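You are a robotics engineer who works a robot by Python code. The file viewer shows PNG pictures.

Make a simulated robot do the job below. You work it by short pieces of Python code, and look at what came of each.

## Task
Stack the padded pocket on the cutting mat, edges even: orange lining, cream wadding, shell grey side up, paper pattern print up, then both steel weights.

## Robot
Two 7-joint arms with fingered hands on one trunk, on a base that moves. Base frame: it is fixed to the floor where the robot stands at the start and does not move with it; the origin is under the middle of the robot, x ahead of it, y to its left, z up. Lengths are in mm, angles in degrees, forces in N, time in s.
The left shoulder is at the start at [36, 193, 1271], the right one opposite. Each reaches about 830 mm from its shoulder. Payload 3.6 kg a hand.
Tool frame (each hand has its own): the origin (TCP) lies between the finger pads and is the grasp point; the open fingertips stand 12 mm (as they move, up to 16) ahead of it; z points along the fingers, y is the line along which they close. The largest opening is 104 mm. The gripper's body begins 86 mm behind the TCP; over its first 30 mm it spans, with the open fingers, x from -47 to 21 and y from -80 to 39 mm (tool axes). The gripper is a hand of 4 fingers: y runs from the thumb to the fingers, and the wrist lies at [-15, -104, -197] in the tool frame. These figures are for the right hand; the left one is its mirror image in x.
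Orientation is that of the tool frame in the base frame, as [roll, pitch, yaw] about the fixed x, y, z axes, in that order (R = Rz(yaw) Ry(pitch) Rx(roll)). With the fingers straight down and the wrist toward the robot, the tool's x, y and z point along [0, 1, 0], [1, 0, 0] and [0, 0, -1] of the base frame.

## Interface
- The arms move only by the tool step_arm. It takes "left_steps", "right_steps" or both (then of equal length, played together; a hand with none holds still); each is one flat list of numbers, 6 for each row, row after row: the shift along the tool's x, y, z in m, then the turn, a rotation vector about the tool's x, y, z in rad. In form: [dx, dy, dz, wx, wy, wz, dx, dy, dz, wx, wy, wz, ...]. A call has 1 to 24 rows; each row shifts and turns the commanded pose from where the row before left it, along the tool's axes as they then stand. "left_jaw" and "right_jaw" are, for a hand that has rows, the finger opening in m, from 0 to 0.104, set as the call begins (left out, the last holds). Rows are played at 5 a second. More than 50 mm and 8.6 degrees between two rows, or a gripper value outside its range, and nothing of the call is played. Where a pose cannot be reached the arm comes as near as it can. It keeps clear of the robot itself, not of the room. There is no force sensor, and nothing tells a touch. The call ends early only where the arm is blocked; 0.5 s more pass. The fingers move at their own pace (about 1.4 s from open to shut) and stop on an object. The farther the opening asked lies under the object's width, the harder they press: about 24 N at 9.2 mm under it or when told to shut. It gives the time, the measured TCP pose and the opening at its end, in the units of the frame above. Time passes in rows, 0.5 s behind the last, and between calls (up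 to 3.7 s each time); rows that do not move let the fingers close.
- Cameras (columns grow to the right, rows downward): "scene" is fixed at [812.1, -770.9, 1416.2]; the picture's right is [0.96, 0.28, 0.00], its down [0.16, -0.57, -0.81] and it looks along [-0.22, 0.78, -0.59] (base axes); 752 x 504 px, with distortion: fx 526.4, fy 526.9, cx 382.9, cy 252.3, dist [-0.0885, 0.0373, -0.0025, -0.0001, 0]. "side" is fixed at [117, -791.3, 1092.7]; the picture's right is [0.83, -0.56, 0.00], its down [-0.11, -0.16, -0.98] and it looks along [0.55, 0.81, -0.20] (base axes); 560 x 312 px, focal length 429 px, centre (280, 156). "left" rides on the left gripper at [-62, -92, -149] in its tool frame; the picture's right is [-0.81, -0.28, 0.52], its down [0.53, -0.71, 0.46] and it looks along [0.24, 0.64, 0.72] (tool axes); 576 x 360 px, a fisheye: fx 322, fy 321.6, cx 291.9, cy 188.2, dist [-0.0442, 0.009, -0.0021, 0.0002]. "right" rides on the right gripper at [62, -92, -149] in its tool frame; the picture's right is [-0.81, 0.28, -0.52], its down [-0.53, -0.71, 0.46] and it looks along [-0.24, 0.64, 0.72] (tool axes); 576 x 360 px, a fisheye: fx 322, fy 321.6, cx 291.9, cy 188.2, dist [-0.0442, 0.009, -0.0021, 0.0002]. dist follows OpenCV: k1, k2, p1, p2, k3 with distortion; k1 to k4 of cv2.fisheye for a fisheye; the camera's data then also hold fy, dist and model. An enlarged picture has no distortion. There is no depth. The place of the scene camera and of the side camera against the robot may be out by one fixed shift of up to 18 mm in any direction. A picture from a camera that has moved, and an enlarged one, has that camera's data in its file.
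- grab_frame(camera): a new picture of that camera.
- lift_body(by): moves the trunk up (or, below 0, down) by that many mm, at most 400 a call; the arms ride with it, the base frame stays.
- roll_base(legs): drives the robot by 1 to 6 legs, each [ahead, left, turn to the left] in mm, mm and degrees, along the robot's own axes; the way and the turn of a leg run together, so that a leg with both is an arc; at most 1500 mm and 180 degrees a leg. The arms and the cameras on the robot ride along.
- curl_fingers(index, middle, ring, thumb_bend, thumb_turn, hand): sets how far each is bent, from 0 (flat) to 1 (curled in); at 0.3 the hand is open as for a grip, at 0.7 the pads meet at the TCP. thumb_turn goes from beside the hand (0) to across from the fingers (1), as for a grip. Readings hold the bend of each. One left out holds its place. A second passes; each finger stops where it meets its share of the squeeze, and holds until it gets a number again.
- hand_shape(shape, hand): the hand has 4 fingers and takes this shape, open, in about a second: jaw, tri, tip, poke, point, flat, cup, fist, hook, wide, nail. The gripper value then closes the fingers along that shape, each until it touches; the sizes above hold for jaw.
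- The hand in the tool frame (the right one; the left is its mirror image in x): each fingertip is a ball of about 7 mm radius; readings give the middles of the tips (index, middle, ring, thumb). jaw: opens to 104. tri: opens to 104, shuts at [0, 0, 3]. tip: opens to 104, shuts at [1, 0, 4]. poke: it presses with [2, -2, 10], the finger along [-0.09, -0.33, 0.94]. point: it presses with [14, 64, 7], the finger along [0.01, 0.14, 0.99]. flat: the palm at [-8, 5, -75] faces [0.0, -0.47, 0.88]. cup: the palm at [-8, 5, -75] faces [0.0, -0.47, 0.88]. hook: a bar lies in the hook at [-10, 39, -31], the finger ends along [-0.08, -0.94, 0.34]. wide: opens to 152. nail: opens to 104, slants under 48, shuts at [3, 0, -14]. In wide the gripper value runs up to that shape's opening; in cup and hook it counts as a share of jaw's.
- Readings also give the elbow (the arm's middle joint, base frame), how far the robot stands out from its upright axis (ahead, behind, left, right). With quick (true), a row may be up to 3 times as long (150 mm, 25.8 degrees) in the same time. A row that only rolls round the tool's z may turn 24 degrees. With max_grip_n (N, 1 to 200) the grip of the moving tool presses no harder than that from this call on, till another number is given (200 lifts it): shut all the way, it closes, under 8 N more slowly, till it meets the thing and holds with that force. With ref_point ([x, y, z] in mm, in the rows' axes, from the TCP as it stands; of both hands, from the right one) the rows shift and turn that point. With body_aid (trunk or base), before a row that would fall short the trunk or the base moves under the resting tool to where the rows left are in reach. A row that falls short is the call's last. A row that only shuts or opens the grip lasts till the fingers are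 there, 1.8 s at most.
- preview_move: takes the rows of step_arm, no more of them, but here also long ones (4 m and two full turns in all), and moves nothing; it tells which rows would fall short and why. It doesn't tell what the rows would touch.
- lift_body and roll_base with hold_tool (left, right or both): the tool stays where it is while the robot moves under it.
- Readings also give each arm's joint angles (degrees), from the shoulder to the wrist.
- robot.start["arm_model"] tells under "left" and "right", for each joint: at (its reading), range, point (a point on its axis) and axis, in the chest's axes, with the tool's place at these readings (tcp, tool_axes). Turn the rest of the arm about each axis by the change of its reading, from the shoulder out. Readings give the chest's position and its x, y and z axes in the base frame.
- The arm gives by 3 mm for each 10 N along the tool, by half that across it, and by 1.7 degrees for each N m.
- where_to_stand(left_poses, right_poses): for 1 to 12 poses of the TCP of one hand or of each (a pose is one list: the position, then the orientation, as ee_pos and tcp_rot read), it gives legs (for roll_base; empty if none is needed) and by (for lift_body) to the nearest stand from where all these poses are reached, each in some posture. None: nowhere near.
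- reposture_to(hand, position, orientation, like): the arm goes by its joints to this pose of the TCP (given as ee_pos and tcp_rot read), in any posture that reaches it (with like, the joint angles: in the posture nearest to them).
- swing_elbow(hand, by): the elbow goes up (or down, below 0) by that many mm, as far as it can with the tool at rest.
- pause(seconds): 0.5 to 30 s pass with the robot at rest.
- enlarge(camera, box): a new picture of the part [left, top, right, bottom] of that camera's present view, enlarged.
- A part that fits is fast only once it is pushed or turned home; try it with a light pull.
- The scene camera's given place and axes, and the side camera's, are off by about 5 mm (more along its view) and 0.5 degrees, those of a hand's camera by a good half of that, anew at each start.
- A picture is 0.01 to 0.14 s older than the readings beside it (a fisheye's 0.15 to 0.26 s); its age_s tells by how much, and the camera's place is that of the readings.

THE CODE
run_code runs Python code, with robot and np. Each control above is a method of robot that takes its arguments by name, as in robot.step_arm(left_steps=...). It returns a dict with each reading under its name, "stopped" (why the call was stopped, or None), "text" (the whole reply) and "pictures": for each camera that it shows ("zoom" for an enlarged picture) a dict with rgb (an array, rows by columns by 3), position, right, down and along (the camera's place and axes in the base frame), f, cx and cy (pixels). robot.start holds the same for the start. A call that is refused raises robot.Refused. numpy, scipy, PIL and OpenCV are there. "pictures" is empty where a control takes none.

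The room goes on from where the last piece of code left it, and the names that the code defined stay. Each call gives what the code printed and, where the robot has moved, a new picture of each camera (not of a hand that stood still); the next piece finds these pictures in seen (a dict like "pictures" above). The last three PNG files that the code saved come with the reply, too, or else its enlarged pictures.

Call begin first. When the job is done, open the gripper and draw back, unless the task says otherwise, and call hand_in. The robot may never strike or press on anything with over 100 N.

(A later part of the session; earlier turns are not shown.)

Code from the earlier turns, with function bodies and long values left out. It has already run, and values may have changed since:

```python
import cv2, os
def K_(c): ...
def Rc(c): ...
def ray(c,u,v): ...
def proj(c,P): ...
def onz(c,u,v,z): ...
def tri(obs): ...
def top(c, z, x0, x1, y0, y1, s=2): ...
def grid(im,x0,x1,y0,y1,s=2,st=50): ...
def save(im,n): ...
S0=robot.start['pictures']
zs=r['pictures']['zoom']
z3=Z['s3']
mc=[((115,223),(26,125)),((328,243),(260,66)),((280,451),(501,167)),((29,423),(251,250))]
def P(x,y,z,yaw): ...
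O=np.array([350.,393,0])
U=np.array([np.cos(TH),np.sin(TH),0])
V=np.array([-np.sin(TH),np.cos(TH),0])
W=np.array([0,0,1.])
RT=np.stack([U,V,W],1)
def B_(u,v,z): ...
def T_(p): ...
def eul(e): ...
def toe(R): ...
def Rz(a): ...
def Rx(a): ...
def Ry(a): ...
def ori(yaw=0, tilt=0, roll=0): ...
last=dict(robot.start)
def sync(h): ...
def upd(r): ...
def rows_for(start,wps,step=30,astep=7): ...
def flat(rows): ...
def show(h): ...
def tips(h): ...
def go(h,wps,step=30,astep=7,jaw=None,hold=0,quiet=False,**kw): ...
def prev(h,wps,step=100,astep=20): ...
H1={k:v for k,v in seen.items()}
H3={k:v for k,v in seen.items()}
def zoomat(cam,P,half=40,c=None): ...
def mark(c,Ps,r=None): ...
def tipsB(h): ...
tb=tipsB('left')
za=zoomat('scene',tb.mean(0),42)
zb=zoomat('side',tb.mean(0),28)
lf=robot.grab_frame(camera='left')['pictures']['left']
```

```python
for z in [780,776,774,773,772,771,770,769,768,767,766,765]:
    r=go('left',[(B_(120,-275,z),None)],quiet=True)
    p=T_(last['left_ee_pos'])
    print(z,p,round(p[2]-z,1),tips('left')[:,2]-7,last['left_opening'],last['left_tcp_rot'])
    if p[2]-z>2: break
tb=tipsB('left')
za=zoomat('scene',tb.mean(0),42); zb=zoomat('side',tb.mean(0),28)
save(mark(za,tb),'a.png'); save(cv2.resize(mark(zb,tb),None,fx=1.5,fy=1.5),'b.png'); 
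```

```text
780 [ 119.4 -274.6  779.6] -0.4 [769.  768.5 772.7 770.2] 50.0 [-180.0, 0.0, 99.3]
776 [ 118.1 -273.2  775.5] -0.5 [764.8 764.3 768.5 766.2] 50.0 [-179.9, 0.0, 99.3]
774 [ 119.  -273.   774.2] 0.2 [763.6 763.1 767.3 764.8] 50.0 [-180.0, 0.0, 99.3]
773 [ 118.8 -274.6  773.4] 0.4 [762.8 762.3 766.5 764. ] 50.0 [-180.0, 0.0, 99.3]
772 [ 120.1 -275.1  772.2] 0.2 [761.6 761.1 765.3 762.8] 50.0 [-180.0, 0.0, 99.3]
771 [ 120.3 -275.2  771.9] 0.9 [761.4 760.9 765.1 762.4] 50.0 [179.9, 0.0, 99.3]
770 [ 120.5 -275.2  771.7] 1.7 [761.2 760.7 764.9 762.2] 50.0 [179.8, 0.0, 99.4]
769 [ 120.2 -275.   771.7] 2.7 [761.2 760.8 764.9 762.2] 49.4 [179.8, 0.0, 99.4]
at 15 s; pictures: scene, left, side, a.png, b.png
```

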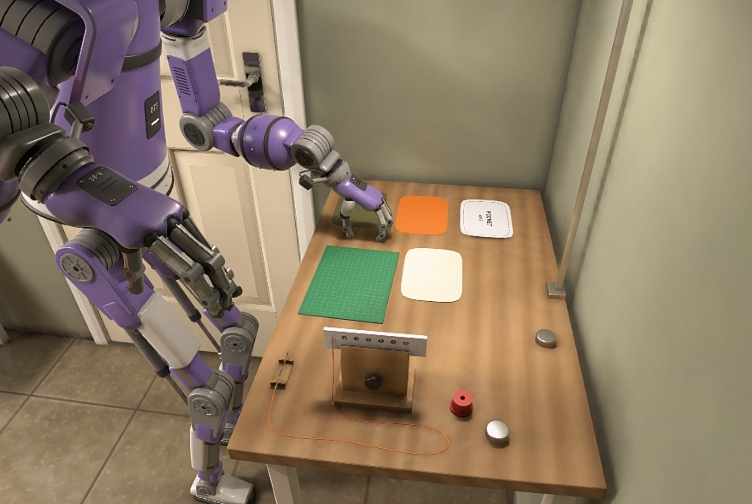

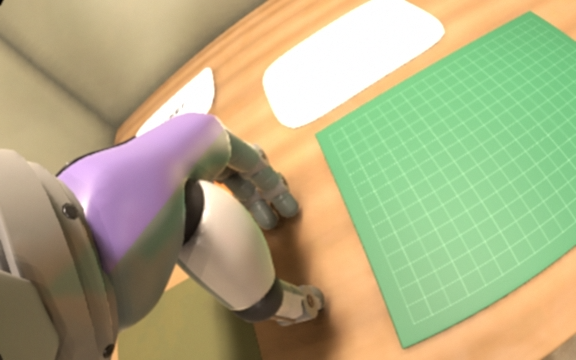

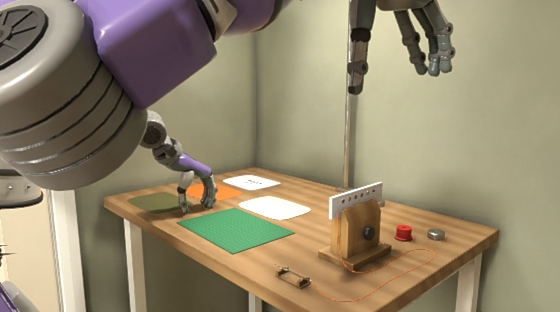

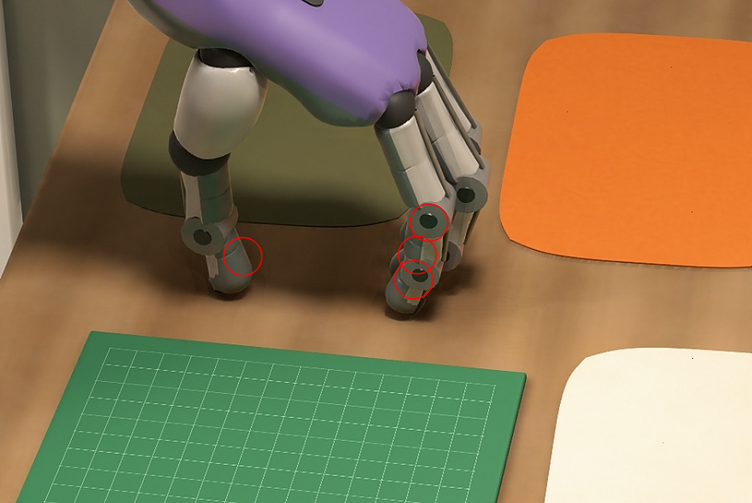

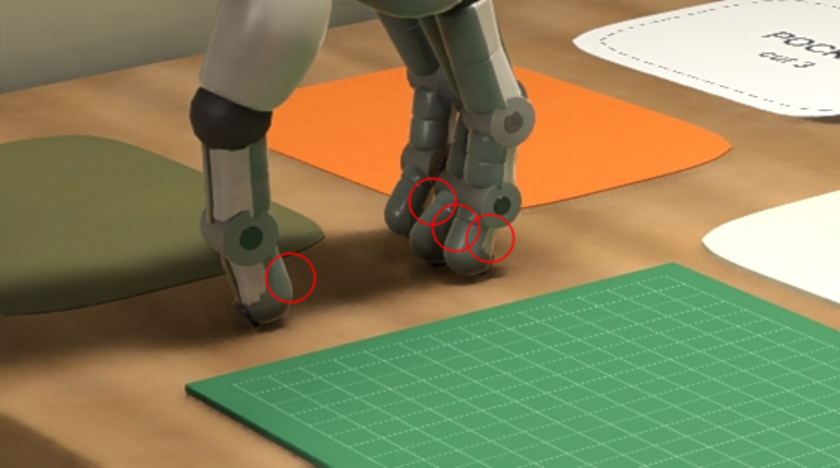

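```python
P1,_=tri([(za,404,298),(zb,468/1.5,255/1.5)]);P2,_2=tri([(za,229,278),(zb,264/1.5,302/1.5)])
print(tb[0]-P1,_,tb[3]-P2,_2)
r=go('left',[(B_(120,-275,800),None)])
ZT=760.5
for a,b in [((331,154),(115,223)),((533,35),(328,243)),((413,348),None)]:
    print('hand',T_(onz(lf,*a,763.5)))
for a,b in mc: print('fix',T_(tri([(zs,*a),(z3,*b)])[0]))
```

```text
[ 4.8 -1.6  7.1] [2.7 2.7] [ 6.4 -0.6  8.5] [2.5 2.5]
left t 16.0 T [ 118.7 -273.5  802.1] err [-1.3  1.5  2.1] rerr [-0.  -0.1 -0.2] open 50.5 elb [-249.  -149.5  963.1] q [  8.  13. -18. 115.  -5. -68.  24.]
hand [ 188.7 -315.5  763.5]
hand [ 177.6 -518.9  763.5]
hand [  41.4 -308.4  763.5]
fix [  36.4 -308.3  756.6]
fix [ 195.5 -314.8  756.8]
fix [ 186.9 -533.9  756.1]
fix [  27.6 -528.3  756.5]
at 16 s; pictures: scene, left, side
```

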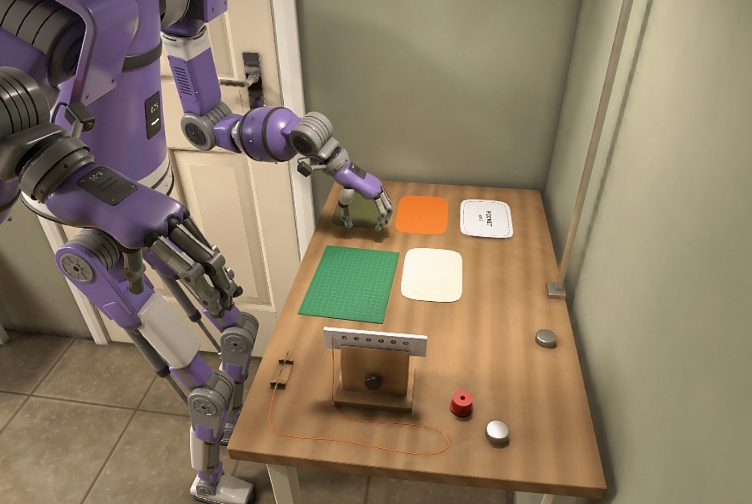

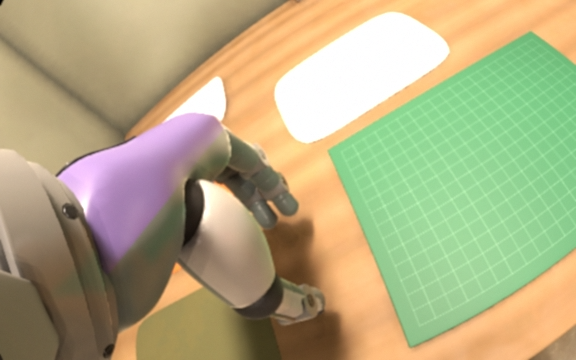

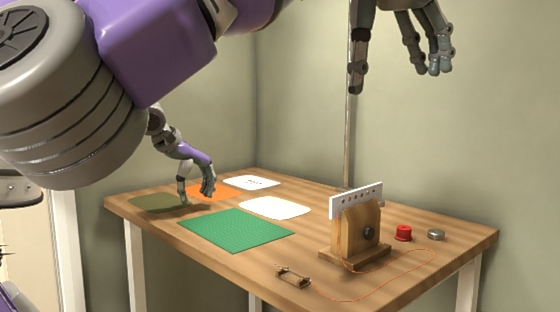

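```python
print({a:b for a,b in lf.items() if a!='rgb'})
print({a:b for a,b in seen['left'].items() if a!='rgb'})
print({a:b for a,b in seen['scene'].items() if a!='rgb'})
print(last['text'])
```

```text
{'position': array([430.2,  65. , 938.3]), 'right': array([-0.1, -0.8, -0.5]), 'down': array([-0.8,  0.4, -0.5]), 'along': array([ 0.6,  0.3, -0.7]), 'f': 322.0, 'cx': 291.9, 'cy': 188.2, 'fy': 321.6, 'dist': array([-0.,  0., -0.,  0.]), 'model': 'fisheye', 'age_s': 0.223}
{'position': array([431.3,  65.1, 949.8]), 'right': array([-0.1, -0.8, -0.5]), 'down': array([-0.8,  0.4, -0.5]), 'along': array([ 0.6,  0.3, -0.7]), 'f': 322.0, 'cx': 291.9, 'cy': 188.2, 'fy': 321.6, 'dist': array([-0.,  0., -0.,  0.]), 'model': 'fisheye', 'age_s': 0.237}
{'position': array([ 812.1, -770.9, 1416.2]), 'right': array([1. , 0.3, 0. ]), 'down': array([ 0.2, -0.6, -0.8]), 'along': array([-0.2,  0.8, -0.6]), 'f': 526.4, 'cx': 382.9, 'cy': 252.3, 'fy': 526.9, 'dist': array([-0.1,  0. , -0. , -0. ,  0. ]), 'model': 'radial', 'age_s': 0.086}
t: 16.0
left_ee_pos: [510.9, 142.0, 802.1]
left_tcp_rot: [180.0, 0.1, 99.4]
left_opening: 50.5
left_shape: jaw
left_bend: [0.51, 0.51, 0.51, 0.5, 1.0]
left_fingertips: [[-5.8, 31.7, 3.6], [10.7, 32.2, 4.3], [26.9, 33.5, -0.1], [0.4, -32.4, 2.4]]
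left_joint angles: [7.7, 13.4, -18.5, 115.2, -4.6, -68.2, 24.1]
left_elbow: [128.1, 205.6, 963.1]
right_ee_pos: [515.3, -442.6, 1089.2]
right_tcp_rot: [169.9, 0.0, 89.3]
right_opening: 103.7
right_shape: jaw
right_bend: [0.3, 0.3, 0.3, 0.3, 0.97]
right_fingertips: [[6.6, 58.0, 3.2], [-10.7, 58.9, 3.6], [-27.7, 59.1, 0.2], [0.5, -58.2, 1.8]]
right_joint angles: [-15.0, 42.1, 64.0, 138.3, 63.4, -85.3, 10.8]
right_elbow: [155.7, -482.3, 1082.7]
left joints allow a turn about the tool's z of: [240.0, -20.0]
trunk travel left (down, up): [-494.0, 42.0]
robot x, y, heading: [149.4, -53.8, 9.4]
stands out: [455.0, 260.0, 319.0, 509.0]
chest position: [166.1, -51.6, 1275.3]
chest axes: [[0.9461, 0.1563, -0.2836], [-0.163, 0.9866, 0.0], [0.2798, 0.0462, 0.9589]]
at 16 s; pictures: none, as the robot has not moved
```

```python
def topT(c,z,u0,u1,v0,v1,s=2):
    us=u1-np.arange(int((u1-u0)*s))/s; vs=v1-np.arange(int((v1-v0)*s))/s
    X,Y=np.meshgrid(us,vs,indexing='ij')
    P=O+X[...,None]*U+Y[...,None]*V+z*W
    uv=proj(c,P).astype(np.float32)
    return cv2.remap(np.ascontiguousarray(c['rgb']),uv[...,0],uv[...,1],cv2.INTER_CUBIC)
def gT(c,z,B,s=2,st=50): return grid(topT(c,z,*B,s=s),*B,s=s,st=st)
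B=(-20,360,-580,-240)
save(np.hstack([gT(lf,763.5,B,1.6),gT(H1['left'],763.5,B,1.6)]),'a.png')
save(np.hstack([gT(H3['left'],763.5,B,1.6),gT(H1['right'],763.5,B,1.6)]),'b.png')
for a,b in [((331,154),(412,183)),((533,35),(506,102)),((413,348),(477,259))]:
    P,e=tri([(lf,*a),(H1['left'],*b)]);print(T_(P),e)
```

```text
[ 207.6 -314.6  745.4] [2.1 2.1]
[ 205.9 -552.7  730.9] [0.2 0.2]
[  43.2 -308.   766.1] [2.1 2.1]
at 16 s; pictures: a.png, b.png
```

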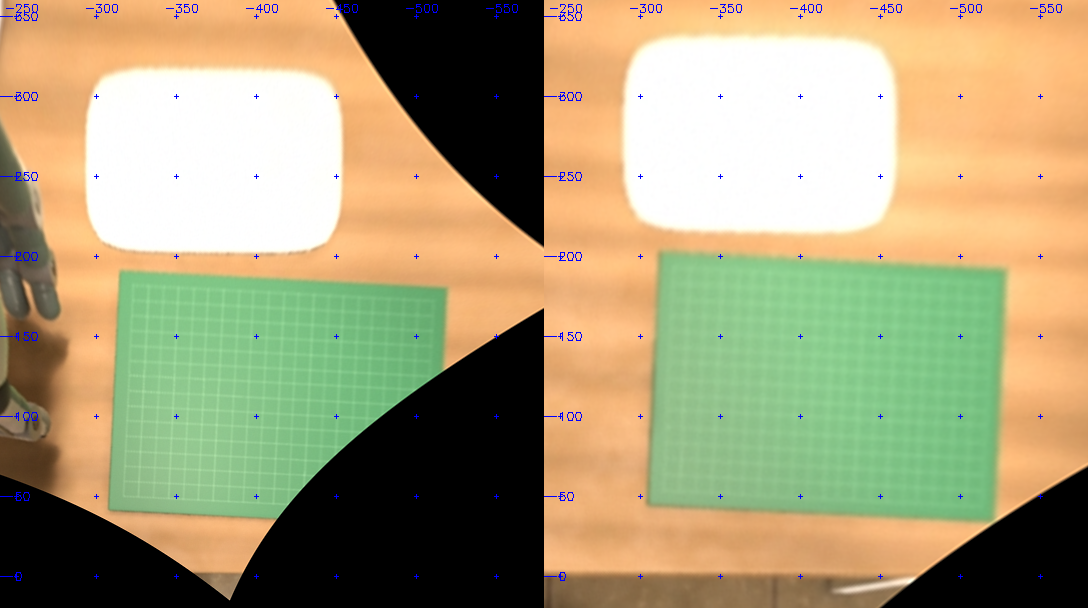

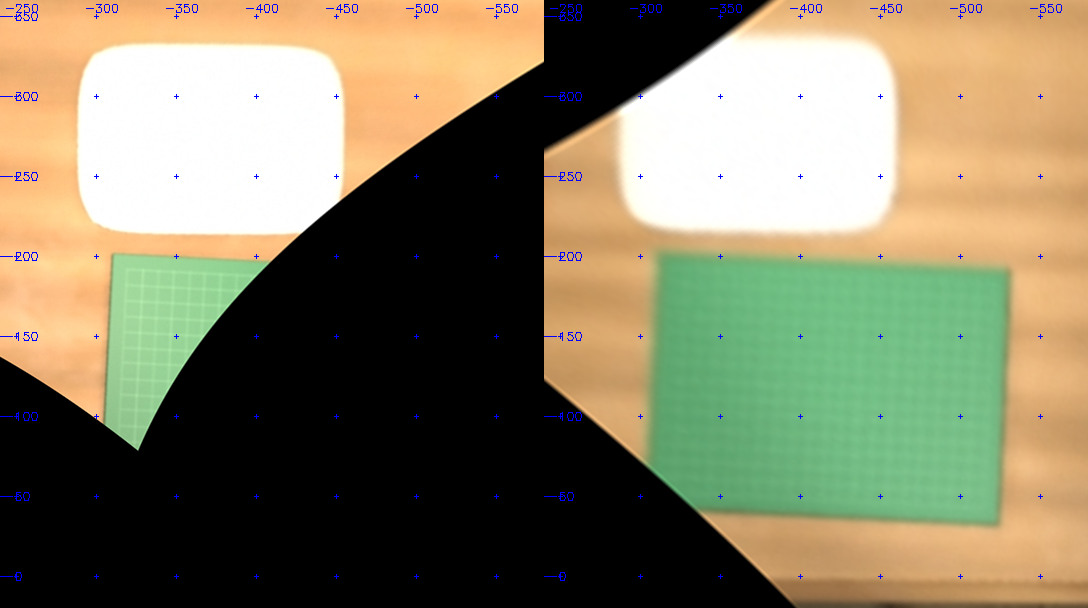

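```python
def rest(t=0.5):
    upd(robot.pause(seconds=t))
rest(); show('left')
lf=robot.grab_frame(camera='left')['pictures']['left']
D={'scene':np.array([5.5,-1,7.5]),'side':np.array([5.5,-1,7.5])}
def fix(c,cam='scene'):
    c=dict(c); c['position']=np.array(S0[cam]['position'])+D[cam]; return c
save(np.hstack([gT(lf,763.5,B,1.6),gT(fix(zs),763.5,B,1.6)]),'a.png')
```

```text
left t 16.5 T [ 118.8 -273.4  801.9] err [-1.2  1.6  1.9] rerr [-0.  -0.1 -0.2] open 50.3 elb [-249.  -149.5  963.1] q [  8.  13. -18. 115.  -5. -68.  24.]
at 17 s; pictures: scene, side, a.png
```

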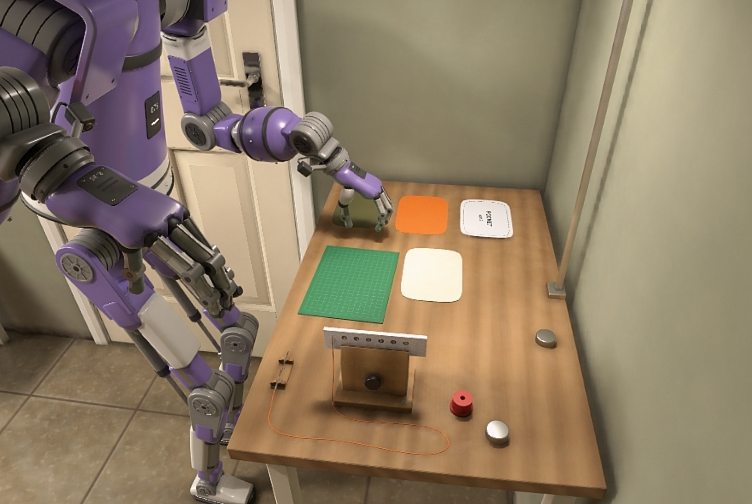

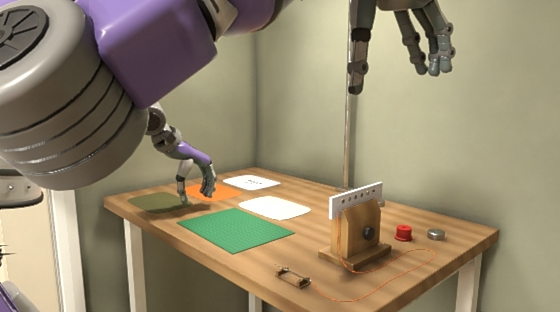

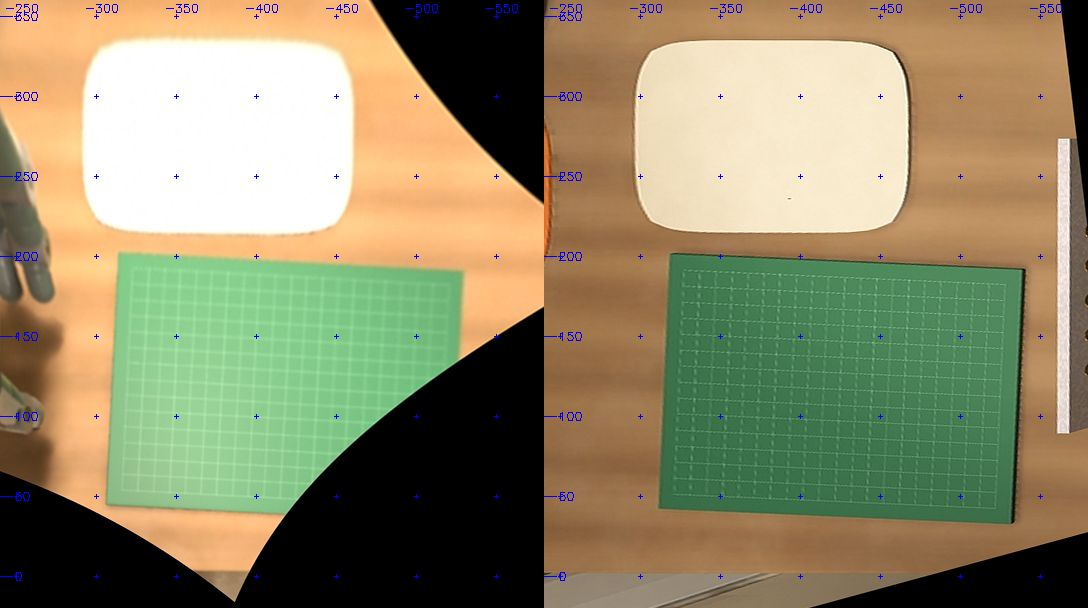

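```python
def perp(c,uv,P):
    d=ray(c,*uv); w=P-np.array(c['position']); return w-d*np.dot(w,d),d
e1,d1=perp(za,(404,298),tb[0]);e2,d2=perp(za,(229,278),tb[3]);print(e1,e2)
D['scene']=(e1+e2)/2
e1,d1s=perp(zb,(468/1.5,255/1.5),tb[0]);e2,d2=perp(zb,(264/1.5,302/1.5),tb[3]);print(e1,e2)
D['side']=(e1+e2)/2
for t in [0,-4,-8]:
    c=dict(zs);c['position']=np.array(zs['position'])+D['scene']+t*d1
    Q=np.array([T_(onz(c,*a,763.5)) for a,b in mc]);print(t,Q[:,:2].ravel(),[round(np.linalg.norm(Q[i]-Q[(i+1)%4]),1) for i in range(4)])
D['scene']=D['scene']-4*d1
print(D)
from scipy.optimize import minimize, least_squares
def masks(im):
    hsv=cv2.cvtColor(im,cv2.COLOR_RGB2HSV).astype(int);h,s,v=hsv[...,0],hsv[...,1],hsv[...,2]
    return dict(lin=(h<16)&(s>185)&(v>140),wad=(h>14)&(h<32)&(s<75)&(s>20)&(v>200),sh=(h>20)&(h<38)&(s>70)&(v<150),pat=(s<30)&(v>170),mat=(h>55)&(h<85)&(s>50))
def outline(c,z,B,key,s=3):
    im=topT(c,z,*B,s=s); m=masks(im)[key].astype(np.uint8)
    m=cv2.morphologyEx(m,cv2.MORPH_OPEN,np.ones((3,3),np.uint8))
    cs,_=cv2.findContours(m,cv2.RETR_EXTERNAL,cv2.CHAIN_APPROX_NONE); k=max(cs,key=cv2.contourArea)[:,0]
    return np.stack([B[1]-k[:,1]/s,B[3]-k[:,0]/s],1)
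def rect(pts):
    (cx,cy),(w,h),a=cv2.minAreaRect(pts.astype(np.float32))
    if w>h: w,h,a=h,w,a+90
    a=(a+90)%180-90
    return np.round([cx,cy,w,h,a],1)
BA=(0,480,-560,-30); OL={}
for k,z in [('lin',761.5),('wad',764),('sh',761.5),('pat',762),('mat',763.5)]:
    OL[k]=outline(fix(zs),z,BA,k); print(k,rect(OL[k]))
save(gT(fix(zs),762,BA,1.8),'a.png')
```

```text
[2.2 4.7 5.7] [3.4 6.  6.5]
[ 6.5 -1.4  4.5] [ 7.7 -0.8  6.1]
0 [  41.6 -308.2  200.1 -314.5  191.4 -533.4   32.7 -527.2] [np.float64(158.6), np.float64(219.1), np.float64(158.8), np.float64(219.1)]
-4 [  41.3 -308.4  200.3 -314.6  191.5 -534.3   32.3 -528.1] [np.float64(159.1), np.float64(219.8), np.float64(159.4), np.float64(219.9)]
-8 [  40.9 -308.5  200.4 -314.7  191.6 -535.2   31.9 -528.9] [np.float64(159.7), np.float64(220.6), np.float64(159.9), np.float64(220.6)]
{'scene': array([3.7, 2.2, 8.4]), 'side': array([ 7.1, -1.1,  5.3])}
lin [ 239.  -150.5  120.   171.7    0. ]
wad [ 273.7 -378.2  120.   170.3    0. ]
sh [  89.  -140.2  119.3  170.3    0. ]
pat [ 389.7 -148.5  118.7  161.7    0. ]
mat [ 115.9 -421.5  159.1  221.1   -2.5]
at 17 s; pictures: a.png
```

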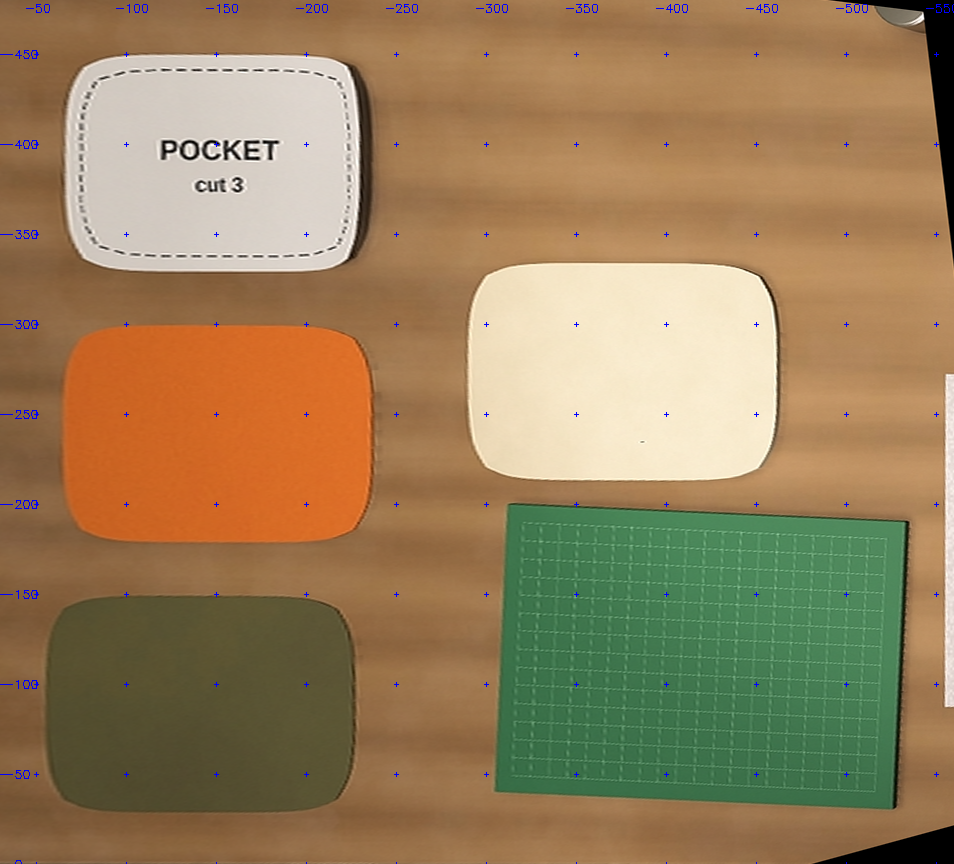

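```python
sync('left')
def look(P=None,half=45,half2=32,hand=None,names=('a.png','b.png')):
    if P is None: P=np.array(last['left_ee_pos'])
    za=fix(zoomat('scene',P-D['scene'],half)); zb=fix(zoomat('side',P-D['side'],half2),'side')
    save(za['rgb'],names[0]); save(cv2.resize(zb['rgb'],None,fx=1.4,fy=1.4,interpolation=cv2.INTER_CUBIC),names[1])
    return za,zb
R0=ori(0,-1.3)
r=go('left',[(B_(239,-153,800),R0)],jaw=46,hold=2)
r=go('left',[(B_(239,-153,778),R0)],step=10,hold=1)
print(tips('left'))
r=go('left',[(B_(239,-153,770.5),R0)],step=2,hold=2)
print(tips('left'))
za,zb=look()
```

```text
left t 18.4 T [ 239.5 -153.5  799.1] err [ 0.5 -0.5 -0.9] rerr [-0.2 -0.1  0. ] open 46.1 elb [-148.  -102.   992.4] q [ 28.  22. -11.  89.  18. -61.  11.]
left t 19.4 T [ 240.7 -154.1  777.5] err [ 1.7 -1.1 -0.5] rerr [-0.2 -0.1  0. ] open 46.1 elb [-149.1 -107.7  990.4] q [ 28.  22. -12.  85.  17. -57.  10.]
[[ 270.8 -159.9  773.3]
 [ 270.5 -143.1  772.6]
 [ 271.4 -127.7  777.3]
 [ 210.2 -155.   774.7]]
left t 21.1 T [ 240.9 -155.6  772.7] err [ 1.9 -2.6  2.2] rerr [-0.8 -0.  -0. ] open 46.5 elb [-147.8 -109.3  989.2] q [ 28.  21. -12.  84.  17. -56.  10.]
[[ 271.1 -161.4  768.8]
 [ 270.8 -144.6  768.1]
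 [ 271.6 -129.2  772.8]
 [ 210.5 -156.5  769.6]]
at 21 s; pictures: scene, left, side, a.png, b.png
```

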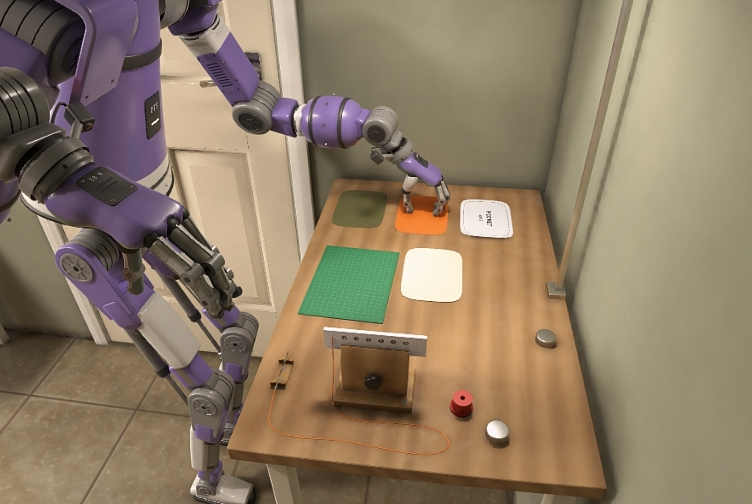

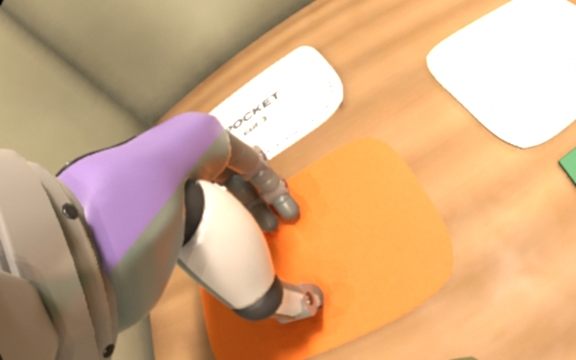

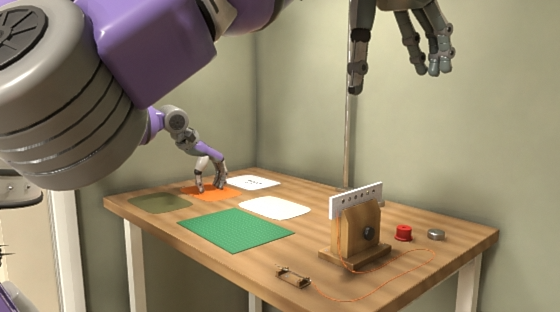

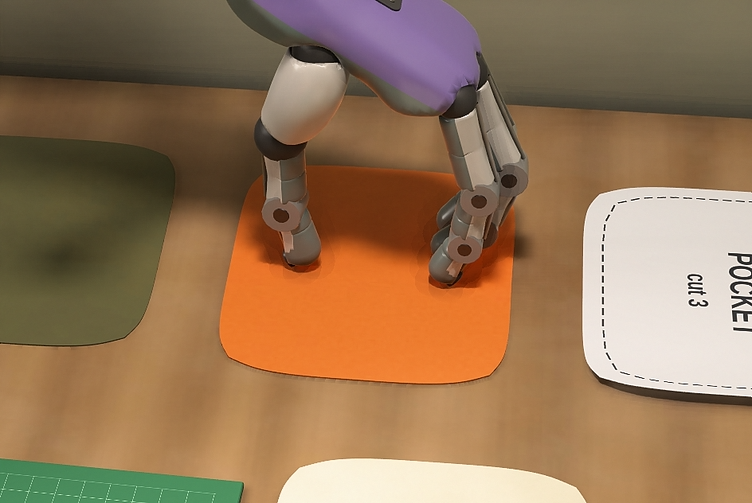

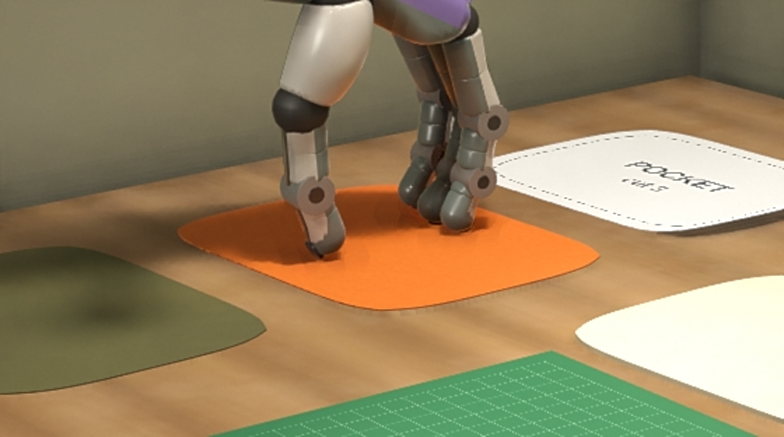

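```python
r=go('left',[(B_(239,-153,770),R0)],jaw=25,hold=4)
print(tips('left'))
za,zb=look()
```

```text
left t 23.2 T [ 241.6 -154.2  771.5] err [ 2.6 -1.2  1.5] rerr [-0.6 -0.1  0. ] open 25.5 elb [-147.8 -109.3  989.2] q [ 28.  21. -12.  84.  17. -56.  10.]
[[ 261.4 -160.5  767.7]
 [ 260.7 -143.2  766.8]
 [ 262.  -127.3  771.6]
 [ 220.6 -154.9  768.5]]
at 24 s; pictures: scene, left, side, a.png, b.png
```

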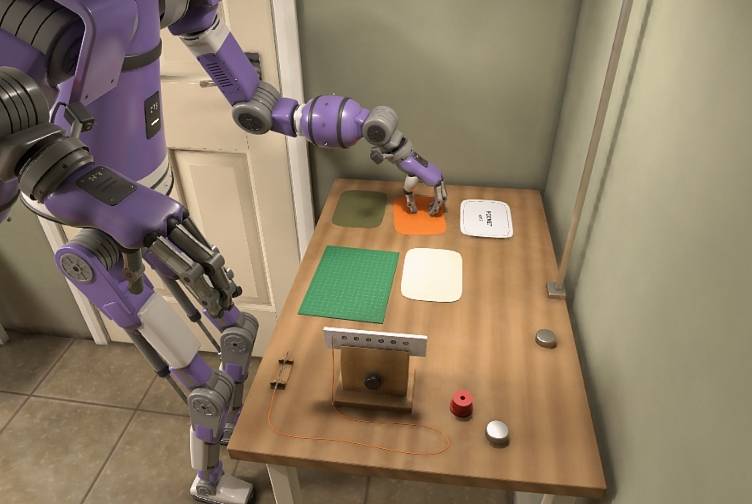

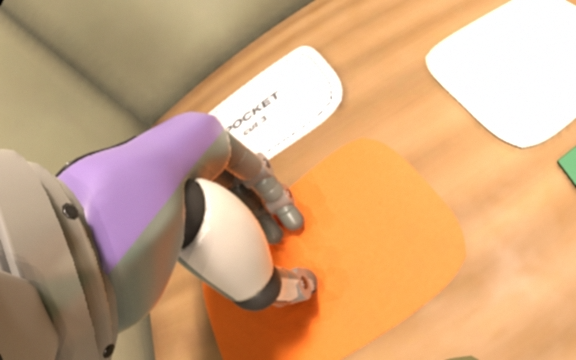

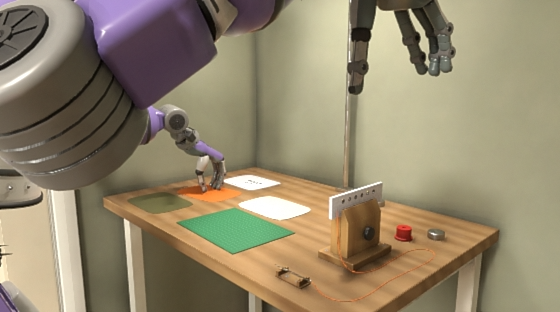

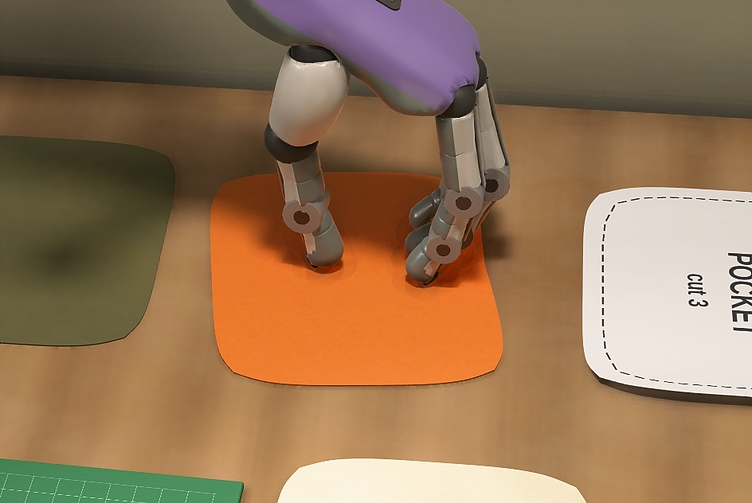

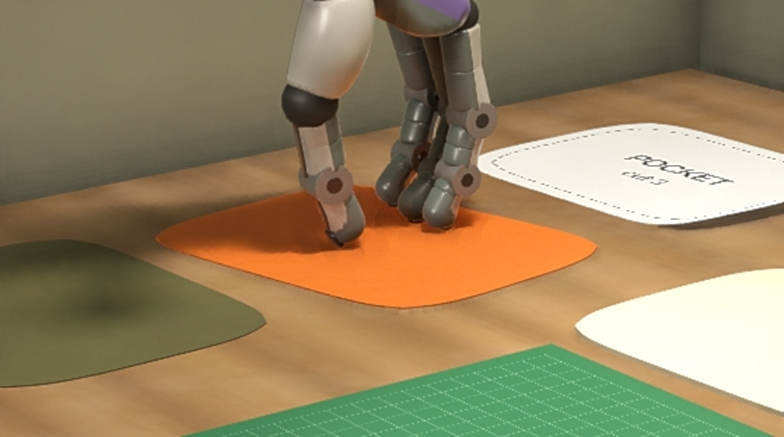

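```python
sync('left')
r=go('left',[(B_(239,-153,800),ori())],step=10)
upd(robot.hand_shape(shape='tip',hand='left'))
for j in [104,80,60,40,20,0,40]:
    r=go('left',[],jaw=j,hold=5,quiet=True); print(j,last['left_opening'],last['left_fingertips'],last['left_bend'])
za,zb=look(half=30,half2=22)
zl=robot.enlarge(camera='left',box=[190,140,430,340])['pictures']['zoom'];save(zl['rgb'],'c.png')
```

```text
left t 24.6 T [ 237.2 -153.9  796.2] err [-1.8 -0.9 -3.8] rerr [ 0.4 -0.  -0.1] open 25.6 elb [-152.7 -100.6  991.9] q [ 27.  23. -11.  90.  18. -60.  11.]
104 95.1 [[-1.3, 55.1, 4.2], [7.9, -4.1, -46.6], [25.1, -6.6, -55.9], [-0.1, -59.1, 1.9]] [0.32, 0.93, 0.95, 0.33, 0.97]
80 80.5 [[-0.3, 47.2, 4.8], [9.2, -3.9, -47.7], [25.1, -6.6, -55.9], [-0.3, -48.2, 3.3]] [0.39, 0.93, 0.95, 0.39, 0.99]
60 58.3 [[-0.3, 37.4, 4.3], [9.4, -3.9, -46.6], [25.1, -6.6, -55.9], [0.6, -38.5, 3.2]] [0.47, 0.93, 0.95, 0.48, 1.0]
40 38.0 [[-0.3, 27.4, 3.9], [9.4, -3.9, -46.6], [25.1, -6.6, -55.9], [-0.3, -27.1, 2.8]] [0.54, 0.93, 0.95, 0.55, 1.0]
20 20.4 [[-0.3, 17.5, 3.6], [9.4, -3.9, -46.6], [25.1, -6.6, -55.9], [0.9, -18.2, 2.7]] [0.62, 0.93, 0.95, 0.62, 1.0]
0 0.2 [[-1.9, 2.4, 4.3], [8.6, -3.3, -55.2], [25.2, -6.2, -63.1], [2.7, -5.4, 2.7]] [0.7, 0.98, 1.0, 0.7, 1.0]
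40 37.3 [[0.4, 27.2, 4.7], [8.6, -2.8, -47.1], [24.5, -7.3, -55.0], [0.2, -28.2, 2.9]] [0.54, 0.93, 0.95, 0.55, 1.0]
at 40 s; pictures: scene, left, side, a.png, b.png, c.png
```

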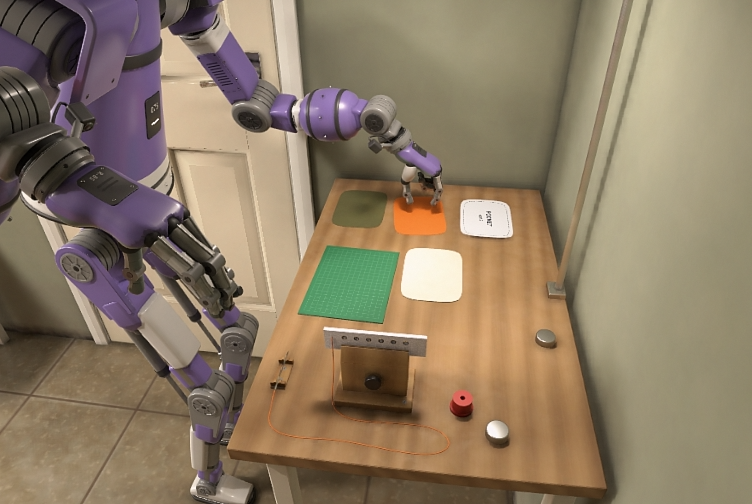

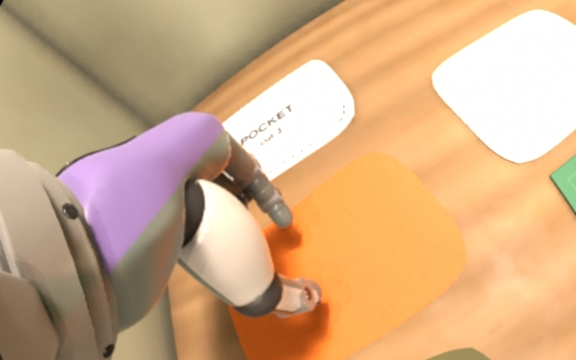

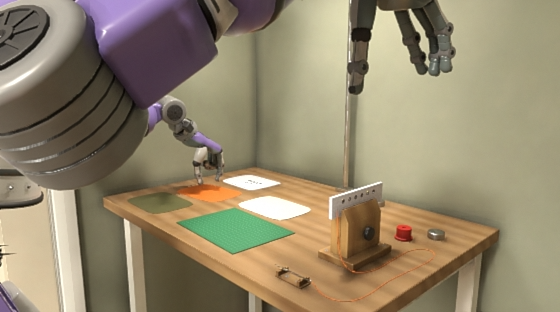

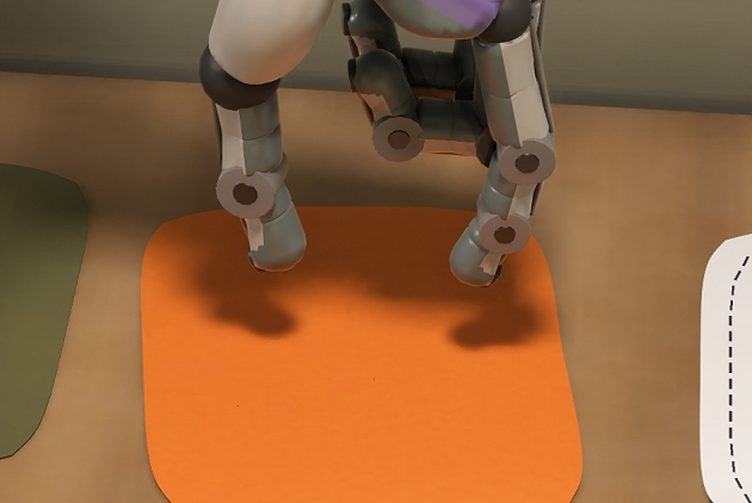

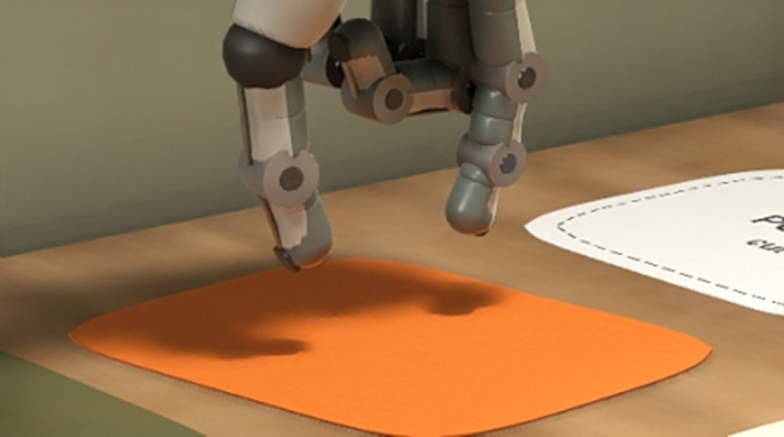

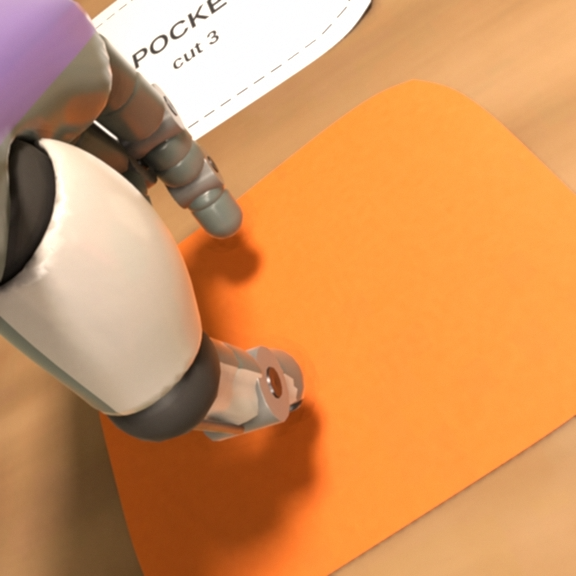

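```python
sync('left')
R0=ori(7,-1.5)
r=go('left',[(B_(233,-153,790),R0)],jaw=80,hold=4)
r=go('left',[(B_(233,-153,778),R0)],step=6,hold=1)
print(tips('left')[[0,3]])
r=go('left',[(B_(233,-153,768.5),R0)],step=2,hold=2)
print(tips('left')[[0,3]])
za,zb=look(half=36,half2=24,names=('a.png','b.png'))
r=go('left',[],jaw=60,hold=3)
print(tips('left')[[0,3]])
za,zb=look(half=36,half2=24,names=('c.png','b.png'))
```

```text
left t 40.8 T [ 232.9 -153.3  789.1] err [-0.1 -0.3 -0.9] rerr [0.2 0.1 0.1] open 83.1 elb [-154.4 -117.6  982.4] q [ 27.  20. -10.  90.  11. -63.  18.]
left t 41.6 T [ 233.9 -154.4  778.1] err [ 0.9 -1.4  0.1] rerr [0.2 0.1 0.1] open 83.1 elb [-152.1 -119.3  984.5] q [ 27.  19. -10.  87.  10. -60.  18.]
[[ 280.4 -148.5  771.7]
 [ 185.4 -160.9  776. ]]
left t 43.5 T [ 233.4 -154.2  772.5] err [ 0.4 -1.2  4. ] rerr [-0.5  0.3  0.2] open 81.2 elb [-153.7 -117.8  981.3] q [ 26.  19. -10.  86.  10. -58.  18.]
[[ 280.2 -148.8  767.2]
 [ 184.9 -160.6  769.8]]
left t 46.0 T [ 235.3 -154.1  772.7] err [ 2.3 -1.1  4.2] rerr [-0.6  0.2  0.2] open 67.5 elb [-153.3 -120.6  984.9] q [ 26.  19. -10.  86.  10. -58.  18.]
[[ 276.5 -149.1  767.4]
 [ 197.4 -158.3  770.4]]
at 46 s; pictures: scene, left, side, a.png, c.png, b.png
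```

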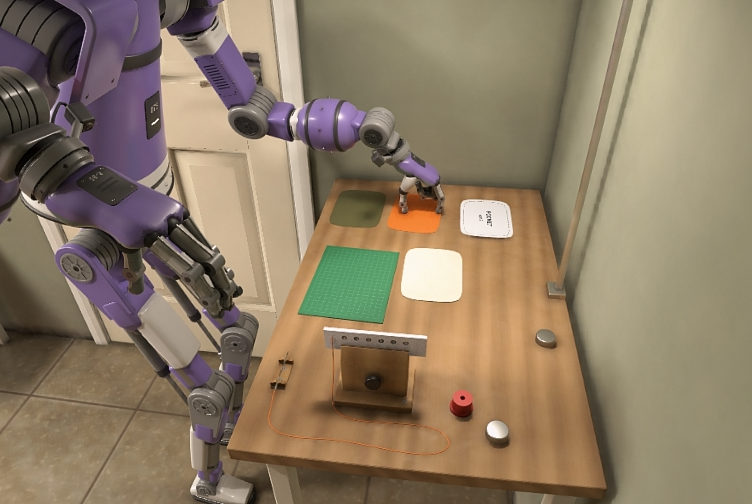

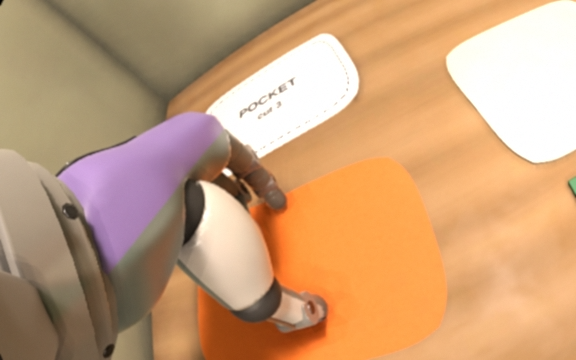

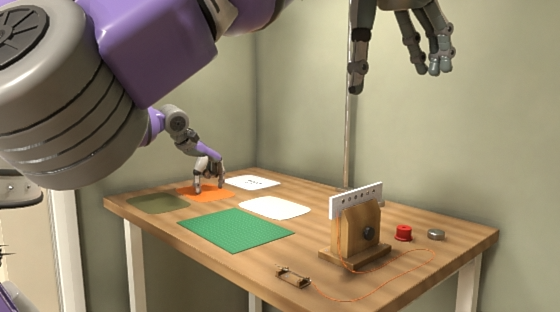

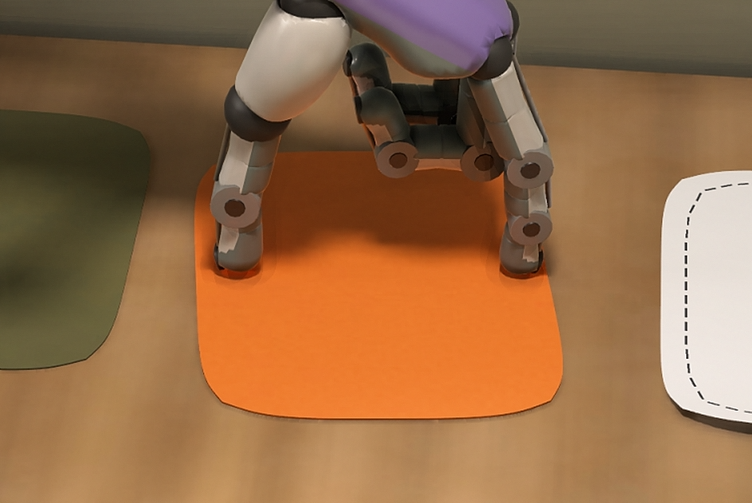

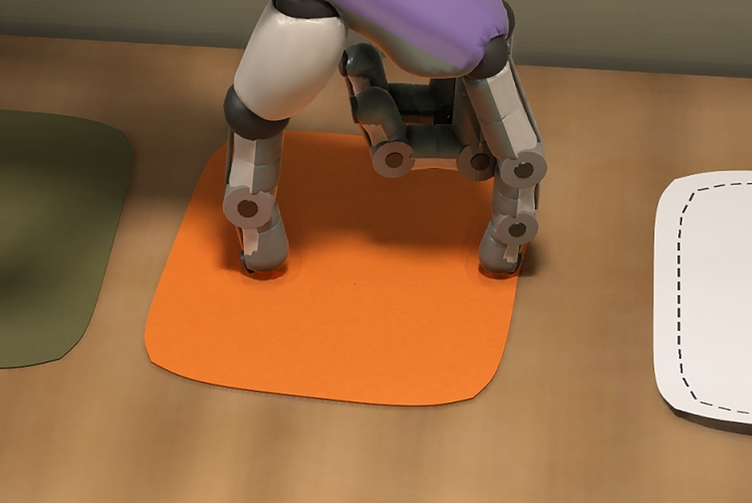

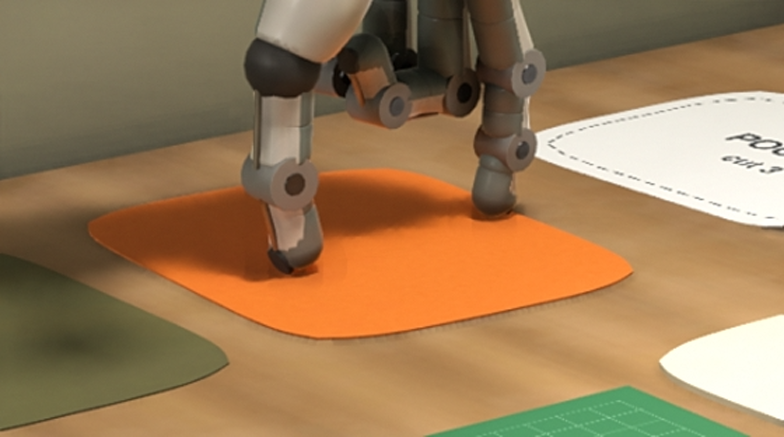

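```python
r=go('left',[(B_(233,-153,830),ori(0,0))],step=10)
def survey(B=(0,480,-560,-30),z=762,keys=(),name='a.png',s=1.8,box=[290,170,540,340]):
    c=fix(robot.enlarge(camera='scene',box=box)['pictures']['zoom'])
    for k in keys:
        try: print(k,rect(outline(c,z,B,k)))
        except Exception as e: print(k,e)
    save(gT(c,z,B,s),name); return c
c=survey(keys=['lin','sh','wad','pat'])
```

```text
left t 47.9 T [ 235.3 -153.2  830.4] err [ 2.3 -0.2  0.4] rerr [ 0.   0.3 -0.1] open 59.6 elb [-154.5  -91.8  995. ] q [ 27.  25. -10.  96.  18. -66.  13.]
lin [ 214.5 -158.1  120.   148.9   -6.2]
sh [  84.2 -140.6  119.4  170.1   -1.3]
wad [ 273.6 -375.4  120.6  171.4   -0.3]
pat [ 389.5 -148.5  119.   161.7    0. ]
at 48 s; pictures: scene, left, side, a.png
```

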